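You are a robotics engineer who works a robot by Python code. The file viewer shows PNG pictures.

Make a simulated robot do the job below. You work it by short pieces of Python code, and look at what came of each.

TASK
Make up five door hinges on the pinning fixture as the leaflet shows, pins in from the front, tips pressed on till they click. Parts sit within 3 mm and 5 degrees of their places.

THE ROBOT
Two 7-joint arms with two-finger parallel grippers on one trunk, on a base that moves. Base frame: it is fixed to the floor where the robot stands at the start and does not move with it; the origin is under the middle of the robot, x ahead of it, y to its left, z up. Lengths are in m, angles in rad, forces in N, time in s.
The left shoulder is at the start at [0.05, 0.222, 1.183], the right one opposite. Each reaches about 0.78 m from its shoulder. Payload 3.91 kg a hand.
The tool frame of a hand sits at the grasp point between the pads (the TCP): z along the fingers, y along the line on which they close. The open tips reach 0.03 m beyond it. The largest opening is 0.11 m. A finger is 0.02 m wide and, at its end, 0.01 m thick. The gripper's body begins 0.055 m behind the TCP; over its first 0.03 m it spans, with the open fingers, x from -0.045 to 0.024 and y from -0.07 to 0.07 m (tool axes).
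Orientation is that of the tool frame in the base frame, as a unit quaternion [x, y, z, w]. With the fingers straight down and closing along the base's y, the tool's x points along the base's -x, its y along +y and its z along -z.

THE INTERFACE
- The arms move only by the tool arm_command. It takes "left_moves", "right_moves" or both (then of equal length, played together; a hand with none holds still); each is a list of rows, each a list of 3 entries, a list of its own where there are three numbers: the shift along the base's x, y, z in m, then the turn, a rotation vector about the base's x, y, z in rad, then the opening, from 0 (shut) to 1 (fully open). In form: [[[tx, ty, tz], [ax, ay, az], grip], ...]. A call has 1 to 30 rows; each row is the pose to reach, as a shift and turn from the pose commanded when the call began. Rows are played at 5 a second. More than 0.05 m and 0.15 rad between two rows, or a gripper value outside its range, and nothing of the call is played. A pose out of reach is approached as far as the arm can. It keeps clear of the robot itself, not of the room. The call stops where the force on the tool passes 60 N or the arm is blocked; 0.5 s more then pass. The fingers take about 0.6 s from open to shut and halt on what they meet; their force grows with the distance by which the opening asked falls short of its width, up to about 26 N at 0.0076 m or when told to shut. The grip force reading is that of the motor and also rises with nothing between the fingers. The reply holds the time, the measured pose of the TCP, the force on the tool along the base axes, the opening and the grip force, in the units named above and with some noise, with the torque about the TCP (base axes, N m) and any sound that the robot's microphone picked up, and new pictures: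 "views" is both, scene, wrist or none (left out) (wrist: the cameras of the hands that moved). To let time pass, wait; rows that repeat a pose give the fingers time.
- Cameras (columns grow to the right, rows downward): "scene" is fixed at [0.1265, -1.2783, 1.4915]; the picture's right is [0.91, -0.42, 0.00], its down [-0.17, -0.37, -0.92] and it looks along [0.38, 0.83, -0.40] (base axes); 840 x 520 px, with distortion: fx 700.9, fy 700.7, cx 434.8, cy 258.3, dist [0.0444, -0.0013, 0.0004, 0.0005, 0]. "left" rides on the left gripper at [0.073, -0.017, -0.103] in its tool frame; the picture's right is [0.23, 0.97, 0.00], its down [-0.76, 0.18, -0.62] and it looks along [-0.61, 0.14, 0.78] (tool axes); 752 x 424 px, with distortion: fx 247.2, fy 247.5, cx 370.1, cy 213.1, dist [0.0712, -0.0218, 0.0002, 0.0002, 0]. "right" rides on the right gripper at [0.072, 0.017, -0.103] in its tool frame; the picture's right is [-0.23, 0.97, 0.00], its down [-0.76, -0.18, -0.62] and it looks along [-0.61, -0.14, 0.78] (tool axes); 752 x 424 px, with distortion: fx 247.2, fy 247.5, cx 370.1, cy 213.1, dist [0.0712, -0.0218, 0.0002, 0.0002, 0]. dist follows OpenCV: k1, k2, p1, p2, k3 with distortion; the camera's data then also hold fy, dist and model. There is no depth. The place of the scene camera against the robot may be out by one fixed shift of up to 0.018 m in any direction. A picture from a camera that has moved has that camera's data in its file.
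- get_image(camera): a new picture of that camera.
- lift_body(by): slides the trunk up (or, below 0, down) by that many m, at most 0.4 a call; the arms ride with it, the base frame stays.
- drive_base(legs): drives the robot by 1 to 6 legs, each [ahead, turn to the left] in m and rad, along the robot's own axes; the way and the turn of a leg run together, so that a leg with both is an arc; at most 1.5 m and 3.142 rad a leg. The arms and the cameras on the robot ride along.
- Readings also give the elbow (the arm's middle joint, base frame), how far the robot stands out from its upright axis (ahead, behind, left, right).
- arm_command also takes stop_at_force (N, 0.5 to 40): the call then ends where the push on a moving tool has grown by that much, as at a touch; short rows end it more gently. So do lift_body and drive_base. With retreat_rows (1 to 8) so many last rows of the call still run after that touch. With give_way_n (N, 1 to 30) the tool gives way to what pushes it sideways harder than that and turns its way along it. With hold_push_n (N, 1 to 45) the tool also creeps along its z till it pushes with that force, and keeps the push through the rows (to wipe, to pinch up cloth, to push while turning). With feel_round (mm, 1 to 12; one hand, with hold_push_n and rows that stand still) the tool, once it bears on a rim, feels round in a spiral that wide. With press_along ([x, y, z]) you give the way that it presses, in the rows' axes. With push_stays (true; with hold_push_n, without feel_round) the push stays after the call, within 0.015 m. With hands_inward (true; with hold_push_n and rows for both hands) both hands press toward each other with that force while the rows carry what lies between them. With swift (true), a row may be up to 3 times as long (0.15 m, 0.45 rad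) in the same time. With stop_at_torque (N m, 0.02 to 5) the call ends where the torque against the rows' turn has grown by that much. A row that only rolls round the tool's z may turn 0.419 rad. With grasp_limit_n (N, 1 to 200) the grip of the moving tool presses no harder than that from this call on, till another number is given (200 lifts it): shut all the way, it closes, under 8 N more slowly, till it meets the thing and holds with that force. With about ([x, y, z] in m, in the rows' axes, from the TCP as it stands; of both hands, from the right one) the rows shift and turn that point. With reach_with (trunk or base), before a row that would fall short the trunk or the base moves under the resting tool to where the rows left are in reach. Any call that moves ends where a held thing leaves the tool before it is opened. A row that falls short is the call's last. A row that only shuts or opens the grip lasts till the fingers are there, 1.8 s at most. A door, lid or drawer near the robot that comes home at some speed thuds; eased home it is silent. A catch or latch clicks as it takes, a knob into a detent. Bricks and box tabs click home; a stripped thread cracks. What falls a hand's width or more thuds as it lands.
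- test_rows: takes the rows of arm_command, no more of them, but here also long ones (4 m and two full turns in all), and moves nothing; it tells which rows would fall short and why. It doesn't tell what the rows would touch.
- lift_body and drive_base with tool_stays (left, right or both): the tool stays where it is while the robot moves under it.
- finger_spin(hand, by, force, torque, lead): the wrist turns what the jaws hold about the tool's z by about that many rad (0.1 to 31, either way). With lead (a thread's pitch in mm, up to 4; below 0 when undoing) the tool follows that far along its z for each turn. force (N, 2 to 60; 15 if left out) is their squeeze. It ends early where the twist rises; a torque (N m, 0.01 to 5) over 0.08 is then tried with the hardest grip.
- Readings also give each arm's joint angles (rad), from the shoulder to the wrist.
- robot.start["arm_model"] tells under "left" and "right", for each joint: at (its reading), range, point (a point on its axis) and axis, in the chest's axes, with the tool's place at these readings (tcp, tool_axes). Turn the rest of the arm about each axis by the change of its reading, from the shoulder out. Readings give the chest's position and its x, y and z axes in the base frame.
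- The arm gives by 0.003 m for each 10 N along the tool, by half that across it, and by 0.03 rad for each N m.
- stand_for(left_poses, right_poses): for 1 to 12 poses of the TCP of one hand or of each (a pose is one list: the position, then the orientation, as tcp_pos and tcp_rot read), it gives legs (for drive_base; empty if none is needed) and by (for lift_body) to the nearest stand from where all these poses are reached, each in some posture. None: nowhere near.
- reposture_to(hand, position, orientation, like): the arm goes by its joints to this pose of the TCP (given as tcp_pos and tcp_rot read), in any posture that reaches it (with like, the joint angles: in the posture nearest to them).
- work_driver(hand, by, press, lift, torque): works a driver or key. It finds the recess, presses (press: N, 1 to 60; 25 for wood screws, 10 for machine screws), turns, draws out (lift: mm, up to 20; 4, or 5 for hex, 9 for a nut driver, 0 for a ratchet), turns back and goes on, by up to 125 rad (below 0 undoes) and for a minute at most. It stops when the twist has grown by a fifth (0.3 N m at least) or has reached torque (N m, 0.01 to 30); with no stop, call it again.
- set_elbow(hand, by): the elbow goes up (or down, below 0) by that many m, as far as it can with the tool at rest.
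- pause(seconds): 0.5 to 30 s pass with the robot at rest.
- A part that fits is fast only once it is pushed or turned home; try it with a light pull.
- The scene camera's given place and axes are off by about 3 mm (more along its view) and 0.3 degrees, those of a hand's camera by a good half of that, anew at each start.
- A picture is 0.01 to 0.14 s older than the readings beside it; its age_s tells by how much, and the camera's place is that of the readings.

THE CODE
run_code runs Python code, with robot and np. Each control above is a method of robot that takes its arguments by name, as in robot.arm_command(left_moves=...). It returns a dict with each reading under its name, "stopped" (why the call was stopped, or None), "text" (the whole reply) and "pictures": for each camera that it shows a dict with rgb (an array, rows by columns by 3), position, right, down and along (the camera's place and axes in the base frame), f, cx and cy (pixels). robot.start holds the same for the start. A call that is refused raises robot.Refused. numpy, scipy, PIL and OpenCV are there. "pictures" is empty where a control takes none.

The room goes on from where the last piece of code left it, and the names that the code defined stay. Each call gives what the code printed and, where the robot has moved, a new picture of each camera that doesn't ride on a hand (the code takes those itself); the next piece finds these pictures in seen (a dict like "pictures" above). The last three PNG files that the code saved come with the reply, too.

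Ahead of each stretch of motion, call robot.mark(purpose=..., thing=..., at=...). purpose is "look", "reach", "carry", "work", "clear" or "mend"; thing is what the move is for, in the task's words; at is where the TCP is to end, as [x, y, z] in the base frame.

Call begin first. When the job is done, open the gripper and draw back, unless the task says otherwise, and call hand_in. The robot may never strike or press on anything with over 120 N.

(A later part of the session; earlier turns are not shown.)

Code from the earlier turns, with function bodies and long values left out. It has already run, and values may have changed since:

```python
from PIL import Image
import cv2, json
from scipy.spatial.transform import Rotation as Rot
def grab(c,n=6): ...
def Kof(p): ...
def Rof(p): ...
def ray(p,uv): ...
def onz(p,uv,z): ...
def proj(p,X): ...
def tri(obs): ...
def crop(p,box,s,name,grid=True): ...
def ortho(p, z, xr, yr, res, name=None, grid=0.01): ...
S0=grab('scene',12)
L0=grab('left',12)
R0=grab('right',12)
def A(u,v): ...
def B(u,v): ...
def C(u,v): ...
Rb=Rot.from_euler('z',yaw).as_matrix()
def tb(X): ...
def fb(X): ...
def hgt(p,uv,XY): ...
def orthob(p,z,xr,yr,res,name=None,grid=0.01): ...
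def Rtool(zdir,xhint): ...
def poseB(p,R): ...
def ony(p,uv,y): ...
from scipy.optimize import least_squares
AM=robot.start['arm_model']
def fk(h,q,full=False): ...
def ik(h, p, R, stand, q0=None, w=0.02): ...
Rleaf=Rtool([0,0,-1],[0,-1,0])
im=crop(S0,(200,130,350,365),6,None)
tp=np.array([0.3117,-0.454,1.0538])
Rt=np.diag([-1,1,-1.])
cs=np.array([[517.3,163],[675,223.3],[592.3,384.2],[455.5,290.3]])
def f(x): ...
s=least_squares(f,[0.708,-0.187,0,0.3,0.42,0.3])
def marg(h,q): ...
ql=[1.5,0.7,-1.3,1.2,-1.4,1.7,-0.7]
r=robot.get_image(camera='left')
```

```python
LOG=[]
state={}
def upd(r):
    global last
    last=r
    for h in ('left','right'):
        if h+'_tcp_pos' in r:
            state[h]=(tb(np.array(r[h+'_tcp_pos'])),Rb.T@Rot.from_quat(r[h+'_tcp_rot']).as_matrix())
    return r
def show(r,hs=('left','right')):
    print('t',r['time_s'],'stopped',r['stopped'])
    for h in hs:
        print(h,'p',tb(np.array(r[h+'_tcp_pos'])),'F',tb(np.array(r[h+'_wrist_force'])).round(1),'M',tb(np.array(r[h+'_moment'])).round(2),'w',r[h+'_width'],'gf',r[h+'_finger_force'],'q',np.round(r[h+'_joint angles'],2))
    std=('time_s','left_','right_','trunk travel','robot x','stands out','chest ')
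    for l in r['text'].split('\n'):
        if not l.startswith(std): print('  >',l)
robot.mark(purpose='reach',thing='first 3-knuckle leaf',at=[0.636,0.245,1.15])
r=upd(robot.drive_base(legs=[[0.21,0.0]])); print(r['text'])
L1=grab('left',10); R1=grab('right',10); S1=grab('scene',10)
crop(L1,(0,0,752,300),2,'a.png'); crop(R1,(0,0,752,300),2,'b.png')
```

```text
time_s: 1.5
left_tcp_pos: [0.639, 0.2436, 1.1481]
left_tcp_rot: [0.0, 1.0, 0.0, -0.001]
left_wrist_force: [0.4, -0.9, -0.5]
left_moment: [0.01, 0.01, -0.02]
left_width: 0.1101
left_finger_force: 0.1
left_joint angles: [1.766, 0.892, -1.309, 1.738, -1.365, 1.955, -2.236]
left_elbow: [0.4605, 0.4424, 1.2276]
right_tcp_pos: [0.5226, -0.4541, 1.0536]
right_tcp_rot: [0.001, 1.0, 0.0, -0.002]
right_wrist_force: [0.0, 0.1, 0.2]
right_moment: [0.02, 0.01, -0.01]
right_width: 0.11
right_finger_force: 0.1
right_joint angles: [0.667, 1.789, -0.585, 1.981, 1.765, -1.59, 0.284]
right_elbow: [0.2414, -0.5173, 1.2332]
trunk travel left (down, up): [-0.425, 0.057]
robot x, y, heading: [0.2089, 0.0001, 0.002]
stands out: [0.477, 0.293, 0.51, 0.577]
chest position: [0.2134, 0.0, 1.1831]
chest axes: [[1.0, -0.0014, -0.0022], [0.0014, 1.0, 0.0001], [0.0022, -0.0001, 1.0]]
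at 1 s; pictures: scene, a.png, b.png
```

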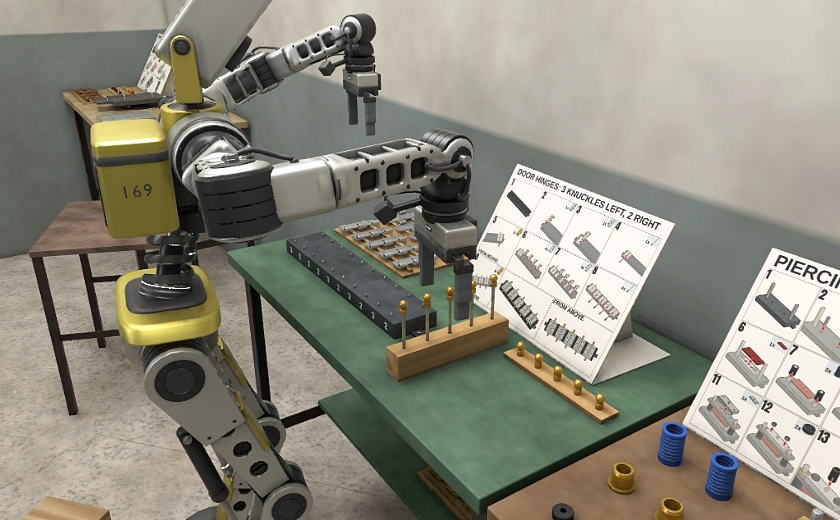

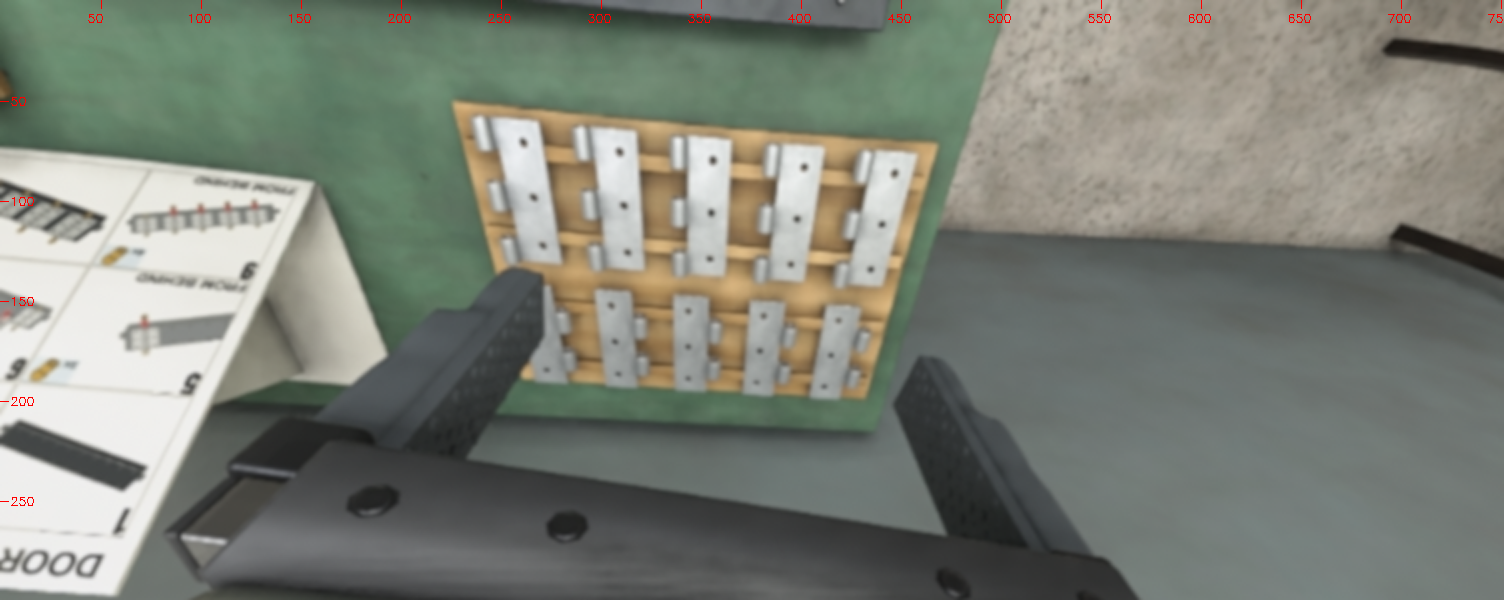

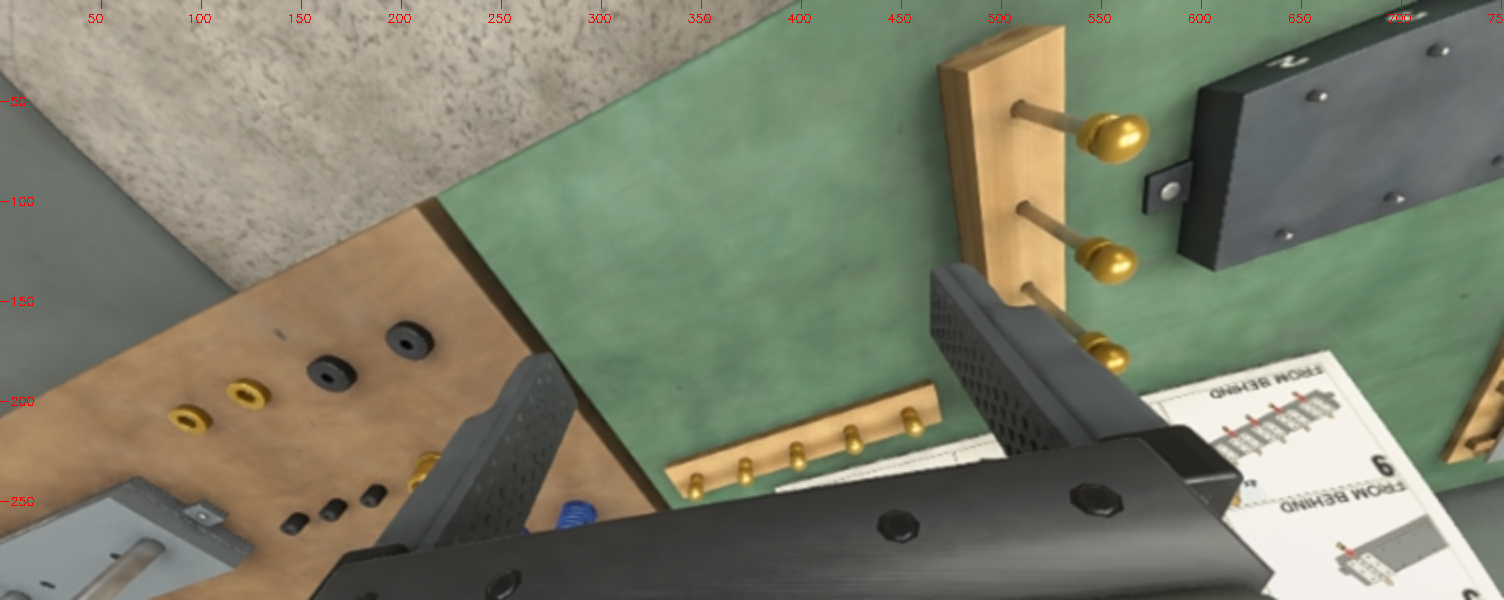

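```python
ps=[robot.get_image(camera='left')['pictures']['left'] for i in range(12)]
print('pos std',np.std([p['position'] for p in ps],0),'along std',np.std([p['along'] for p in ps],0))
def toB(p):
    q=dict(p)
    for k in ['position','right','down','along']: q[k]=tb(p[k])
    return q
def G(c,n=10): return toB(grab(c,n))
L0b,L1b,R0b,R1b,S0b,S1b=[toB(p) for p in (L0,L1,R0,R1,S0,S1)]
def blob(p,uv,r=3.0,sign=-1,ch=None,it=4):
    g=p['rgb'].astype(float); g=g.mean(2) if ch is None else g[...,ch]
    u,v=uv
    x0,y0=int(round(u)),int(round(v)); k=int(np.ceil(r))+1
    yy,xx=np.mgrid[y0-k:y0+k+1,x0-k:x0+k+1]; d=g[y0-k:y0+k+1,x0-k:x0+k+1]
    def f(x):
        m=x[3]+x[5]*(xx-x0)+x[6]*(yy-y0)+x[4]*np.exp(-((xx-x[0])**2+(yy-x[1])**2)/(2*x[2]**2))
        return (m-d).ravel()
    s=least_squares(f,[u,v,r/2,np.median(d),sign*50,0,0])
    return s.x[:2],s.x[2],s.x[4]
h3={}
for i,v in enumerate([0.249,0.181,0.113,0.045,-0.023]):
    for j,u in enumerate([0.673,0.7095,0.745]):
        a=blob(L0b,proj(L0b,[u,v,0.838])[0],2.5)
        g0=proj(L1b,[u,v,0.838])[0]; b=blob(L1b,g0,3.5)
        X,e=tri([(L0b,a[0]),(L1b,b[0])]); h3[i,j]=(a[0],b[0]); print(i,j,X,e,round(a[2]),round(b[2]),(b[0]-g0).round(1))
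ortho(L1b,0.838,(0.63,0.90),(-0.08,0.30),0.00025,'a.png',0.01);
```

```text
pos std [0. 0. 0.] along std [0. 0. 0.]
0 0 [0.6751 0.25   0.836 ] [array([-0.1, -0. ]), array([0.2, 0.1])] -32 -129 [-0.2  1.3]
0 1 [0.7111 0.2495 0.836 ] [array([-0.1, -0. ]), array([0.1, 0. ])] -57 -117 [-0.3  0.7]
0 2 [0.7473 0.2492 0.8358] [array([-0.1, -0. ]), array([0.1, 0. ])] -48 -104 [-0.6  0.8]
1 0 [0.6745 0.1817 0.8363] [array([-0.1, -0. ]), array([0.1, 0. ])] -29 -136 [0.1 0.9]
1 1 [0.7105 0.1814 0.8369] [array([-0.1, -0. ]), array([0.1, 0. ])] -51 -117 [-0.   0.4]
1 2 [0.7467 0.1809 0.8359] [array([0., 0.]), array([-0., -0.])] -45 -94 [-0.3  0.5]
2 0 [0.6741 0.1135 0.8365] [array([-0., -0.]), array([0., 0.])] -34 -151 [0.4 0.6]
2 1 [0.7101 0.1132 0.8369] [array([-0., -0.]), array([0., 0.])] -58 -126 [0.1 0.2]
2 2 [0.7459 0.1127 0.8367] [array([-0., -0.]), array([0., 0.])] -50 -100 [-0.2  0.2]
3 0 [0.6734 0.0455 0.837 ] [array([-0., -0.]), array([0., 0.])] -45 -142 [0.5 0.2]
3 1 [0.7094 0.0453 0.8372] [array([-0., -0.]), array([0., 0.])] -58 -123 [ 0.3 -0.2]
3 2 [0.7457 0.0447 0.8359] [array([-0., -0.]), array([0., 0.])] -48 -99 [ 0.1 -0. ]
4 0 [ 0.6729 -0.0229  0.836 ] [array([0.1, 0. ]), array([-0.1, -0. ])] -40 -143 [ 0.6 -0.3]
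4 1 [ 0.7086 -0.0224  0.8382] [array([0., 0.]), array([-0., -0.])] -59 -119 [ 0.3 -0.6]
4 2 [ 0.745  -0.0233  0.8364] [array([ 0., -0.]), array([-0., -0.])] -47 -97 [ 0.1 -0.4]
at 1 s; pictures: a.png
```

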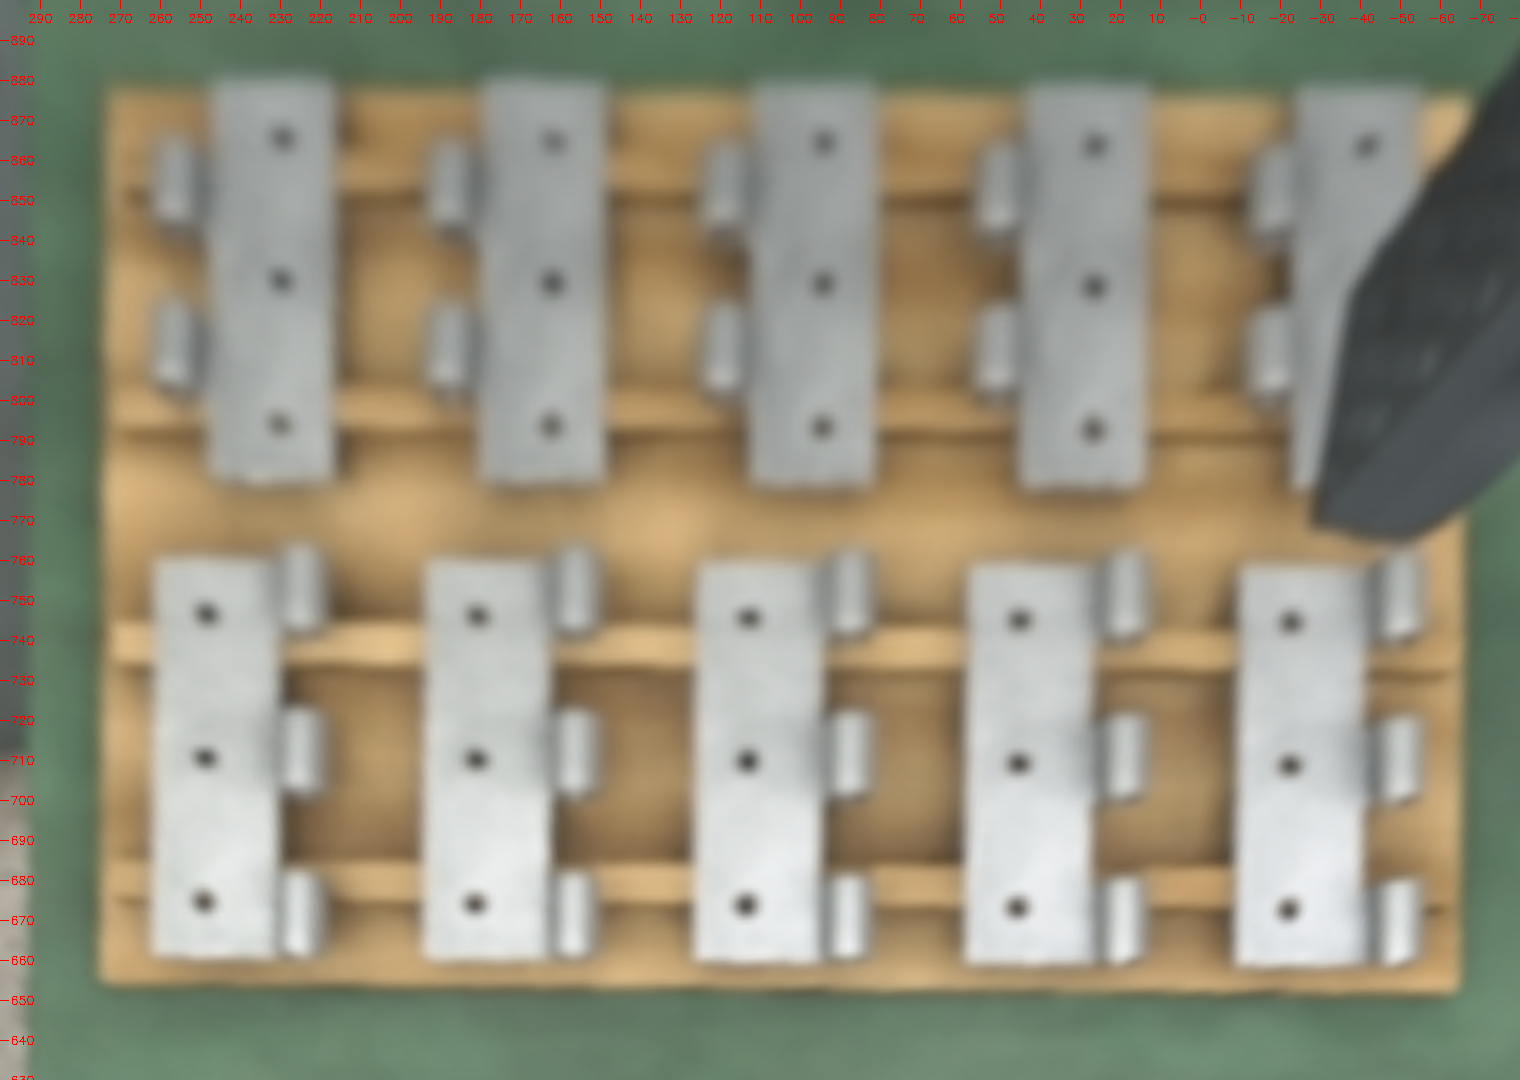

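```python
from scipy.spatial.transform import Slerp
from scipy.ndimage import gaussian_filter1d
grip={'left':1.0,'right':1.0}
def RZ(a): return Rot.from_euler('z',a).as_matrix()
def dense(h,wps,smooth,start=None):
    # wps: list of (p,R,g) in the bench frame (None = keep); returns a dense, corner-rounded path
    p0,R0_=state[h] if start is None else start
    Ps=[np.array(p0)];Rs=[R0_];Gs=[grip[h]]
    for p,R,g in wps:
        Ps.append(Ps[-1] if p is None else np.array(p,float)); Rs.append(Rs[-1] if R is None else R); Gs.append(Gs[-1] if g is None else g)
    rs=Rot.from_matrix(np.array(Rs)); Ps=np.array(Ps)
    c=[max(np.linalg.norm(Ps[i+1]-Ps[i]),(rs[i+1]*rs[i].inv()).magnitude()/3.0,1e-4) for i in range(len(Ps)-1)]
    s=np.r_[0,np.cumsum(c)]; N=max(int(s[-1]/0.0005),20); t=np.linspace(0,s[-1],N)
    P_=np.c_[[np.interp(t,s,Ps[:,k]) for k in range(3)]].T; Gg=np.interp(t,s,Gs); Q=Slerp(s,rs)(np.clip(t,0,s[-1])).as_quat()
    for i in range(1,N):
        if Q[i]@Q[i-1]<0: Q[i]*=-1
    if smooth>0 and len(Ps)>2:
        sg=smooth/(t[1]-t[0]); k=min(int(4*sg)+1,N-1)
        def sm(A_):
            E=np.r_[2*A_[0]-A_[k:0:-1],A_,2*A_[-1]-A_[-2:-k-2:-1]]
            return gaussian_filter1d(E,sg,axis=0,truncate=min(4,k/sg))[k:k+N]
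        P_=sm(P_);Q=sm(Q)
    Rr=Rot.from_quat(Q)
    d=np.maximum(np.linalg.norm(np.diff(P_,axis=0),axis=1),(Rr[1:]*Rr[:-1].inv()).magnitude()/3.0)+1e-9
    return np.r_[0,np.cumsum(d)],P_,Rr,Gg
def prof(n,ease):
    w=np.ones(n)
    if ease and n>=3: w[0]=0.55; w[-1]=0.4
    if ease and n>=6: w[-2]=0.75; w[1]=0.9
    return np.cumsum(w)/w.sum()
def mkrows(paths,step=0.044,smooth=0.015,ease=True,n=None):
    D={h:dense(h,w,smooth) for h,w in paths.items()}
    Lmax=max(d[0][-1] for d in D.values())
    if n is None:
        n=1
        while np.diff(np.r_[0,prof(n,ease)]).max()*Lmax>step: n+=1
    out={}
    for h,(s,P_,Rr,Gg) in D.items():
        p0,R0_=state[h]; rows=[]
        for f in prof(n,ease):
            x=min(f*s[-1],s[-1]); p=np.array([np.interp(x,s,P_[:,k]) for k in range(3)])
            R=Slerp(s,Rr)(x).as_matrix()
            rows.append([fb(p-p0).tolist(),fb(Rot.from_matrix(R@R0_.T).as_rotvec()).tolist(),float(np.clip(np.interp(x,s,Gg),0,1))])
        out[h+'_moves']=rows
    return out
def test(**paths):
    m=mkrows(paths); r=robot.test_rows(**m); print(len(list(m.values())[0]),'rows:',r['text'])
def move(step=0.044,smooth=0.015,n=None,hold=0,ease=True,quiet=False,opts={},**paths):
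    m=mkrows(paths,step,smooth,ease,n)
    for k in m: m[k]+= [m[k][-1]]*hold
    r=upd(robot.arm_command(**m,**opts))
    for h in paths: grip[h]=m[h+'_moves'][-1][2]
    LOG.append(r['text'])
    if not quiet: show(r,tuple(paths))
    return r
def mark(purpose,thing,p): robot.mark(purpose=purpose,thing=thing,at=[round(float(x),4) for x in fb(p)])
Rleaf3=RZ(np.radians(-0.4))@Rleaf
tgt=[0.711,0.247,0.925]
test(left=[(tgt,Rleaf3,1.0)])
mark('reach','first 3-knuckle leaf',tgt)
r=move(left=[(tgt,Rleaf3,1.0)])
L2=G('left'); crop(L2,(0,0,752,300),2,'a.png')
print(state['left'],L2['position'])
ortho(L2,0.837,(0.62,0.90),(0.12,0.32),0.0002,'b.png',0.01);
```

```text
15 rows: every row is in reach
t 4.9 stopped None
left p [0.7102 0.2481 0.9256] F [ 0.1 -0.3  0.5] M [0.01 0.03 0.01] w 0.1101 gf 0.0 q [ 1.44  1.14 -1.63  1.64 -1.64  1.4  -0.9 ]
  > left joints allow a turn about the tool's z of: [2.094, -3.84]
(array([0.7102, 0.2481, 0.9256]), array([[-0.0062, -1.    , -0.0013],
       [-1.    ,  0.0062,  0.0015],
       [-0.0015,  0.0013, -1.    ]])) [0.7257 0.1754 1.0279]
at 5 s; pictures: scene, a.png, b.png
```

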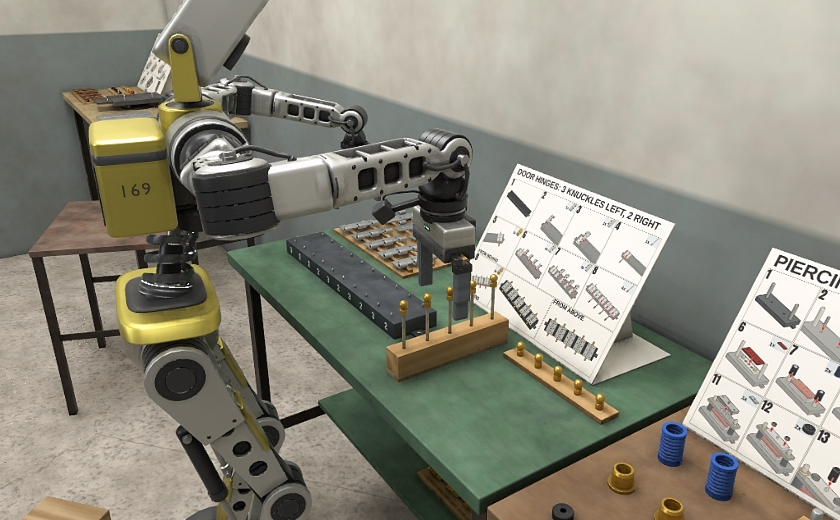

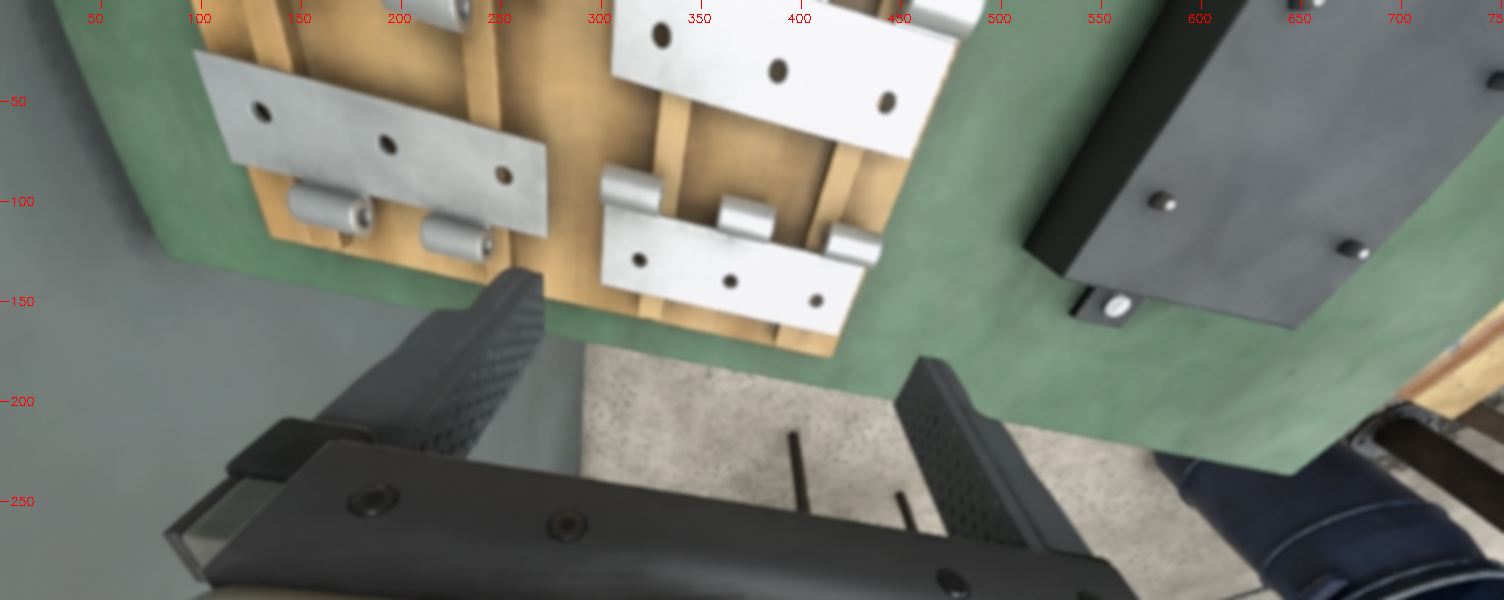

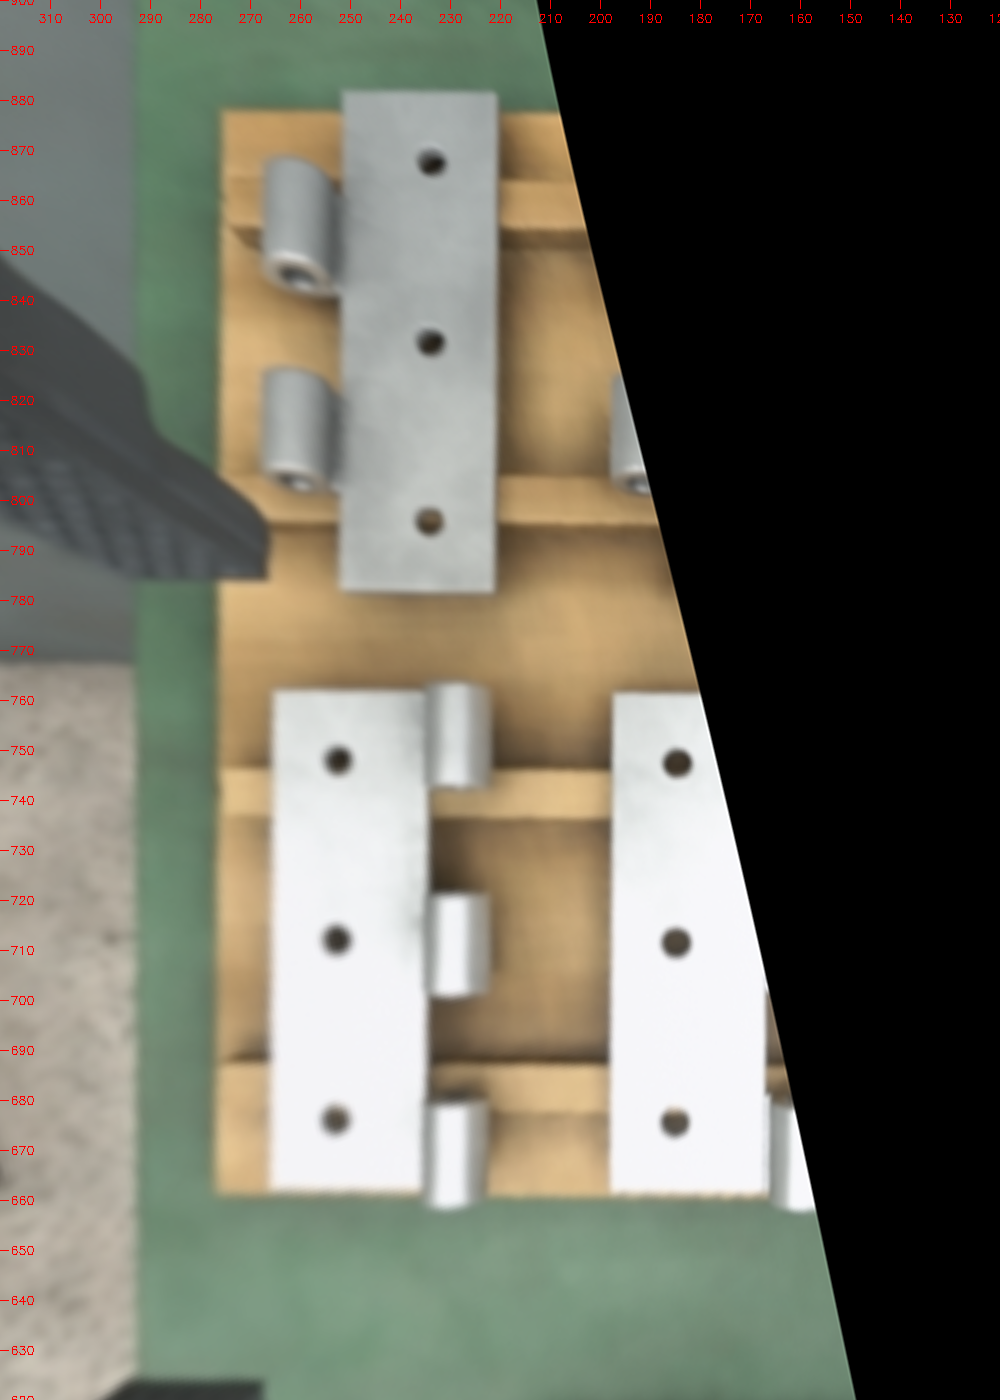

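```python
def mount(p,pos,R): return R.T@(p['position']-pos), R.T@Rof(p)
def st(r,h): return tb(np.array(r[h+'_tcp_pos'])),Rb.T@Rot.from_quat(r[h+'_tcp_rot']).as_matrix()
for p,s_ in [(L0b,st(robot.start,'left')),(L1b,(tb([0.639, 0.2436, 1.1481]),Rb.T@Rot.from_quat([0.0, 1.0, 0.0, -0.001]).as_matrix())),(L2,state['left']),(R0b,st(robot.start,'right')),(R1b,(tb([0.5226, -0.4541, 1.0536]),Rb.T@Rot.from_quat([0.001, 1.0, 0.0, -0.002]).as_matrix()))]:
    t,R=mount(p,*s_); print(t,R.T.ravel())
import re
for l in robot.start['text'].split('\n'): 
    if 'rides' in l: print(l)
crop(L2,(235,120,295,180),16,'a.png'); crop(L2,(430,165,490,225),16,'b.png'); crop(L2,(500,0,752,180),6,'c.png')
```

```text
[ 0.0733 -0.016  -0.1022] [ 0.2272  0.9738  0.0035 -0.762   0.18   -0.622  -0.6064  0.1387  0.783 ]
[ 0.0726 -0.0166 -0.1023] [ 0.2282  0.9736  0.0001 -0.7625  0.1788 -0.6219 -0.6055  0.1418  0.7831]
[ 0.0724 -0.0158 -0.1024] [ 0.2292  0.9734 -0.001  -0.7617  0.1788 -0.6227 -0.606   0.1435  0.7824]
[ 0.0725  0.0182 -0.1047] [-0.2257  0.9742 -0.0017 -0.7613 -0.1775 -0.6237 -0.6079 -0.1395  0.7817]
[ 0.0715  0.0182 -0.104 ] [-0.2275  0.9738 -0.0009 -0.7602 -0.1782 -0.6247 -0.6085 -0.1414  0.7808]
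at 5 s; pictures: a.png, b.png, c.png
```

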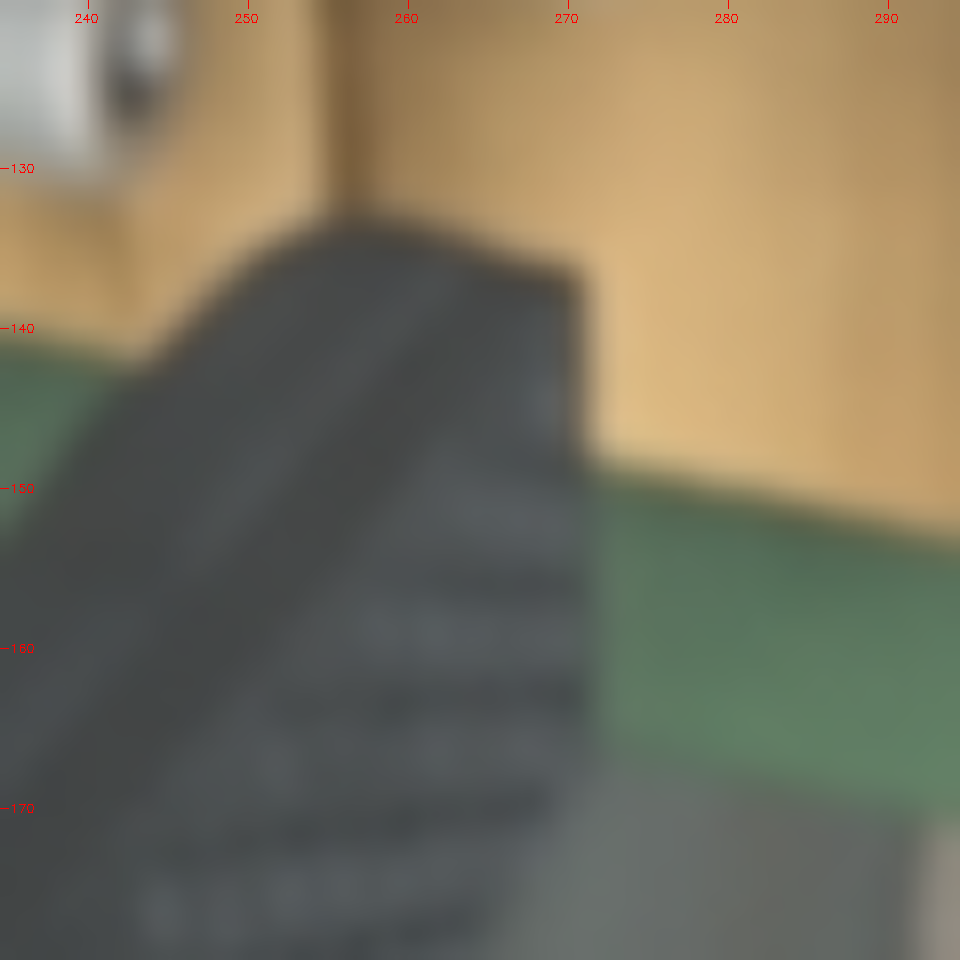

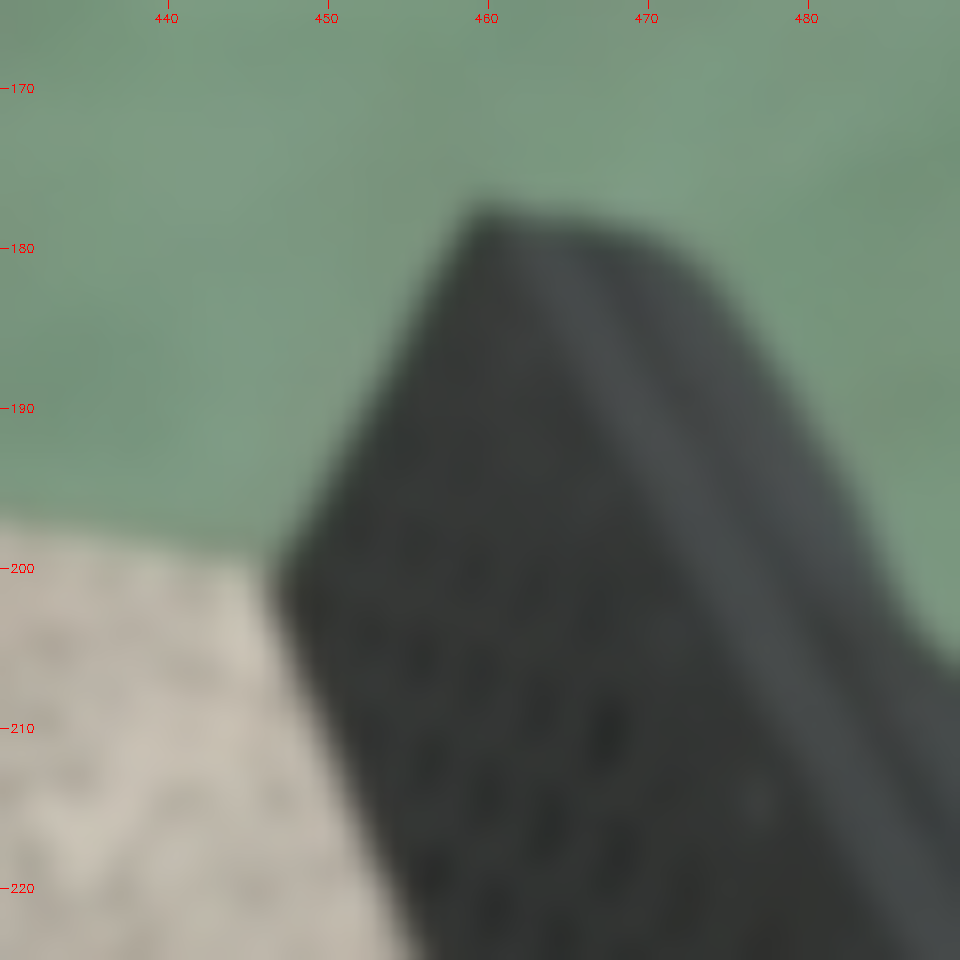

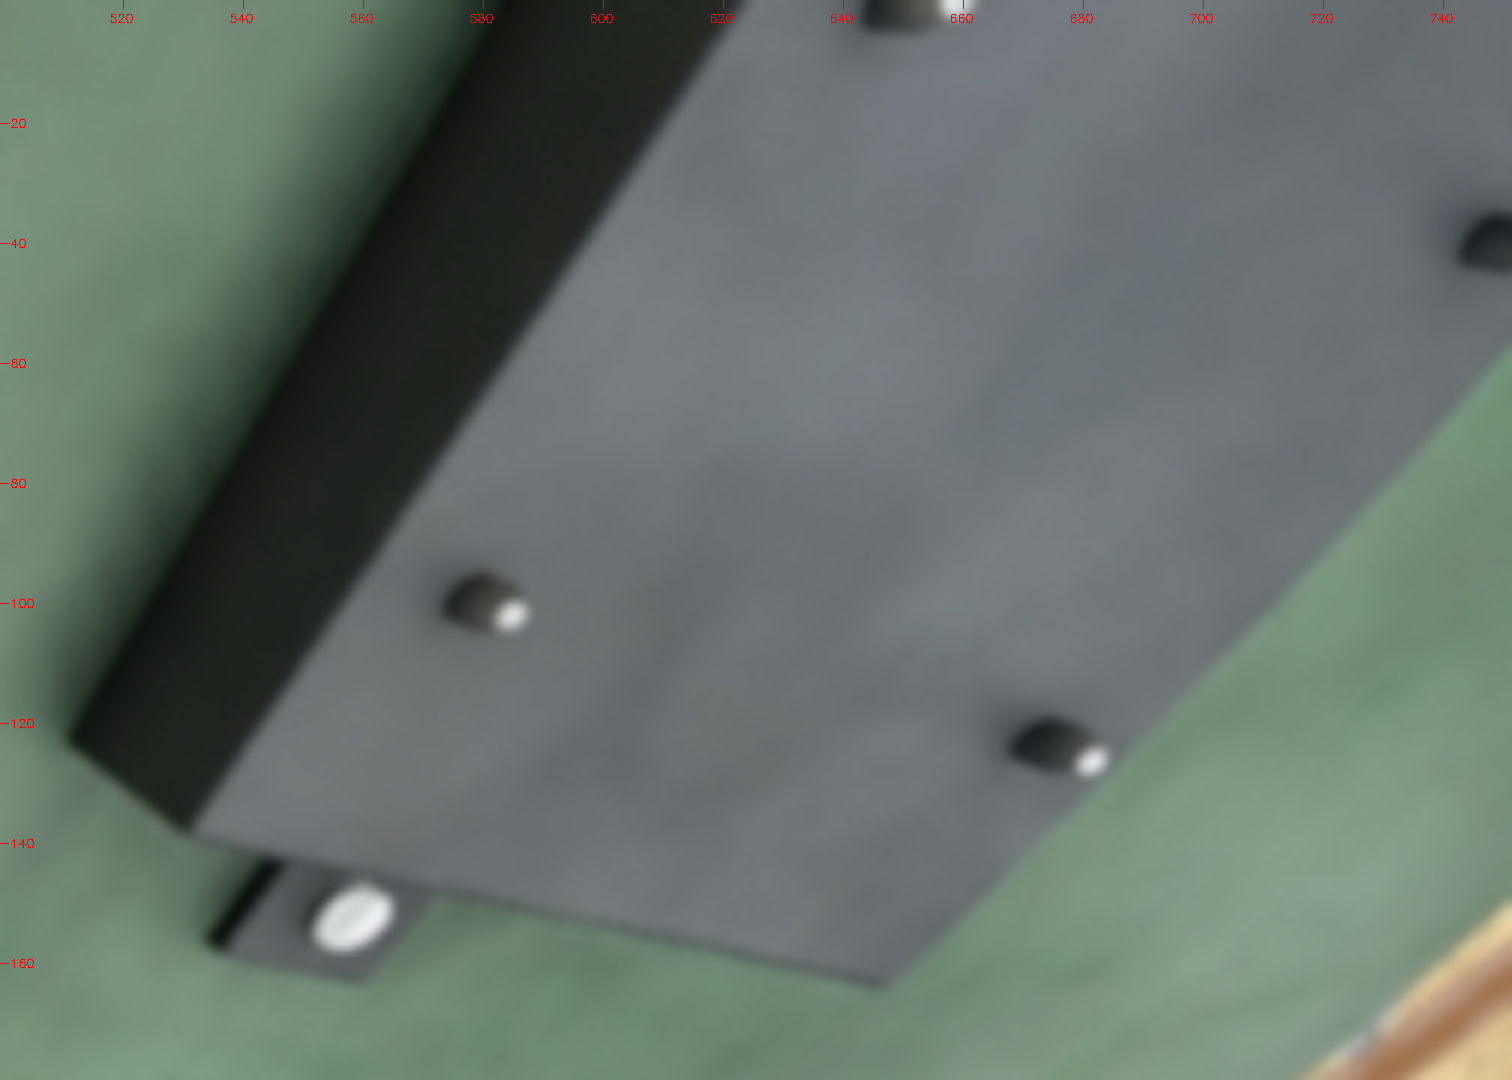

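```python
MT={'left':(np.array([0.0728,-0.0162,-0.1023]),None),'right':(np.array([0.0720,0.0182,-0.1043]),None)}
def orth(R): u,s,vt=np.linalg.svd(R); return u@vt
MT['left']=(MT['left'][0],orth(np.array([0.2282,0.9736,0.0005,-0.762,0.1792,-0.6222,-0.606,0.1413,0.7828]).reshape(3,3).T))
MT['right']=(MT['right'][0],orth(np.array([-0.2270,0.9739,-0.001,-0.7608,-0.1779,-0.6242,-0.6082,-0.1408,0.7812]).reshape(3,3).T))
def toolof(p,h):
    t,Rm=MT[h]; R=Rof(p)@Rm.T; return p['position']-R@t,R
CAL={'left':np.zeros(6),'right':np.zeros(6),'scene':np.zeros(6)}
def cor(p,h,c=None):
    c=CAL[h] if c is None else c
    R=Rof(p); q=dict(p); q['position']=p['position']+R@c[:3]; R2=R@Rot.from_rotvec(c[3:]).as_matrix()
    q['right'],q['down'],q['along']=R2.T; return q
VIEWS={'L0':(L0b,'left'),'L1':(L1b,'left'),'L2':(L2,'left'),'R0':(R0b,'right'),'R1':(R1b,'right'),'S':(S1b,'scene'),'S0':(S0b,'scene')}
# model: fixture (u,v,z,yaw,pitch in a hinge,hinge pitch,spacing), tray (u,v,z,yaw,pitch,du,dv)
M0=np.array([0.5435,0.189,0.861,0,0.0497,0.0994,0.072, 0.711,0.251,0.837,-0.007,0.068,0.12,-0.018])
def peg(k,j,M=None):
    M=MOD if M is None else M
    return np.array([M[0],M[1],M[2]])+RZ(M[3])@np.array([j*M[6]/2,-(k//2)*M[5]-(k%2)*M[4],0])
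def hole(row,i,j,M=None):
    M=MOD if M is None else M
    return np.array([M[7],M[8],M[9]])+RZ(M[10])@np.array([j*M[6]/2+row*M[12],-i*M[11]+row*M[13],0])
MOD=M0.copy()
OBS=[]  # (view, kind, args, uv, sigma)
def addblob(vn,kind,args,uv,r,sign,sig,amin=15,dmax=3):
    p=VIEWS[vn][0]
    if not(r+3<uv[0]<p['rgb'].shape[1]-r-3 and r+3<uv[1]<p['rgb'].shape[0]-r-3): return
    c,s,a=blob(p,uv,r,sign)
    if a*sign>amin and np.linalg.norm(c-uv)<dmax: OBS.append((vn,kind,args,c,sig)); return c
for (i,j),(a,b) in h3.items():
    OBS.append(('L0','hole',(0,i,j-1),a,0.4)); OBS.append(('L1','hole',(0,i,j-1),b,0.25))
for i in range(4):
    for j in (-1,0,1): addblob('L1','hole',(1,i,j),proj(L1b,[0.8297-0.0005*i+0.036*j,0.23-0.068*i,0.838])[0],2.5,-1,0.3)
for (row,i,j),uv in {(0,0,1):(639,260),(0,0,0):(730,281),(0,0,-1):(816,300),(0,1,1):(661,35),(0,1,0):(778,71),(0,1,-1):(886,102),(1,0,1):(262,112),(1,0,0):(388,145),(1,0,-1):(504,175)}.items():
    addblob('L2','hole',(row,i,j),np.array(uv)/2-.5,6,-1,0.4)
addblob('L2','peg',(0,1),np.array([584.6,101.8]),3,1,0.3); addblob('L2','peg',(0,-1),np.array([681.6,126.3]),3,1,0.3)
near=[(1438,235),(1309,227),(1177,216),(1043,205),(905,194),(762,182),(617,168),(468,157),(318,145),(165,134)]
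far=[(1424,407),(1309,400),(1191,392),(1071,384),None,(824,367),(696,357),(564,348),(430,338),(292,329)]
for k in range(10):
    addblob('L0','peg',(k,-1),np.array(C(*near[k])),2,1,0.35)
    if far[k]: addblob('L0','peg',(k,1),np.array(C(*far[k])),2,1,0.35)
for (k,j),uv in {(9,-1):(1323,97),(8,-1):(1444,52),(9,1):(1290,236),(8,1):(1399,199)}.items(): addblob('R1','peg',(k,j),np.array(uv)/2-.5,2.5,1,0.35)
for (k,j),uv in {(8,-1):(1267,407),(7,-1):(1355,384),(6,-1):(1446,359),(8,1):(1326,457),(7,1):(1408,436),(6,1):(1490,415),(9,1):(1247,475)}.items(): print(k,j,proj(R0b,peg(k,j))[0]*2+1,uv)
fing=[('L2',(0.01,-0.055,0.03),(271.3,136.2)),('L2',(-0.01,-0.055,0.03),(271.4,167.5)),('L2',(0.01,0.055,0.03),(459.0,176.3)),('L2',(-0.01,0.055,0.03),(446.3,201.0))]
for vn,X,uv in fing:
    OBS.append((vn,'tool',X,np.array(uv),1.0)); pp,RR=toolof(L2,'left'); print(proj(L2,pp+RR@np.array(X)),uv)
crop(R1b,(445,120,505,180),16,'a.png'); crop(R1b,(245,165,305,225),16,'b.png'); crop(R0b,(560,150,752,260),8,'c.png')
print(len(OBS))
```

```text
8 -1 [1269.1949  404.2412] (1267, 407)
7 -1 [1357.8896  381.2438] (1355, 384)
6 -1 [1449.3494  356.788 ] (1446, 359)
8 1 [1250.2629  472.4733] (1326, 457)
7 1 [1329.3188  454.4022] (1408, 436)
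6 1 [1411.6561  434.9202] (1490, 415)
9 1 [1175.786   489.1848] (1247, 475)
[[274.201 136.653]] (271.3, 136.2)
[[274.6673 168.9038]] (271.4, 167.5)
[[460.8092 177.307 ]] (459.0, 176.3)
[[446.8592 203.2563]] (446.3, 201.0)
80
at 5 s; pictures: a.png, b.png, c.png
```

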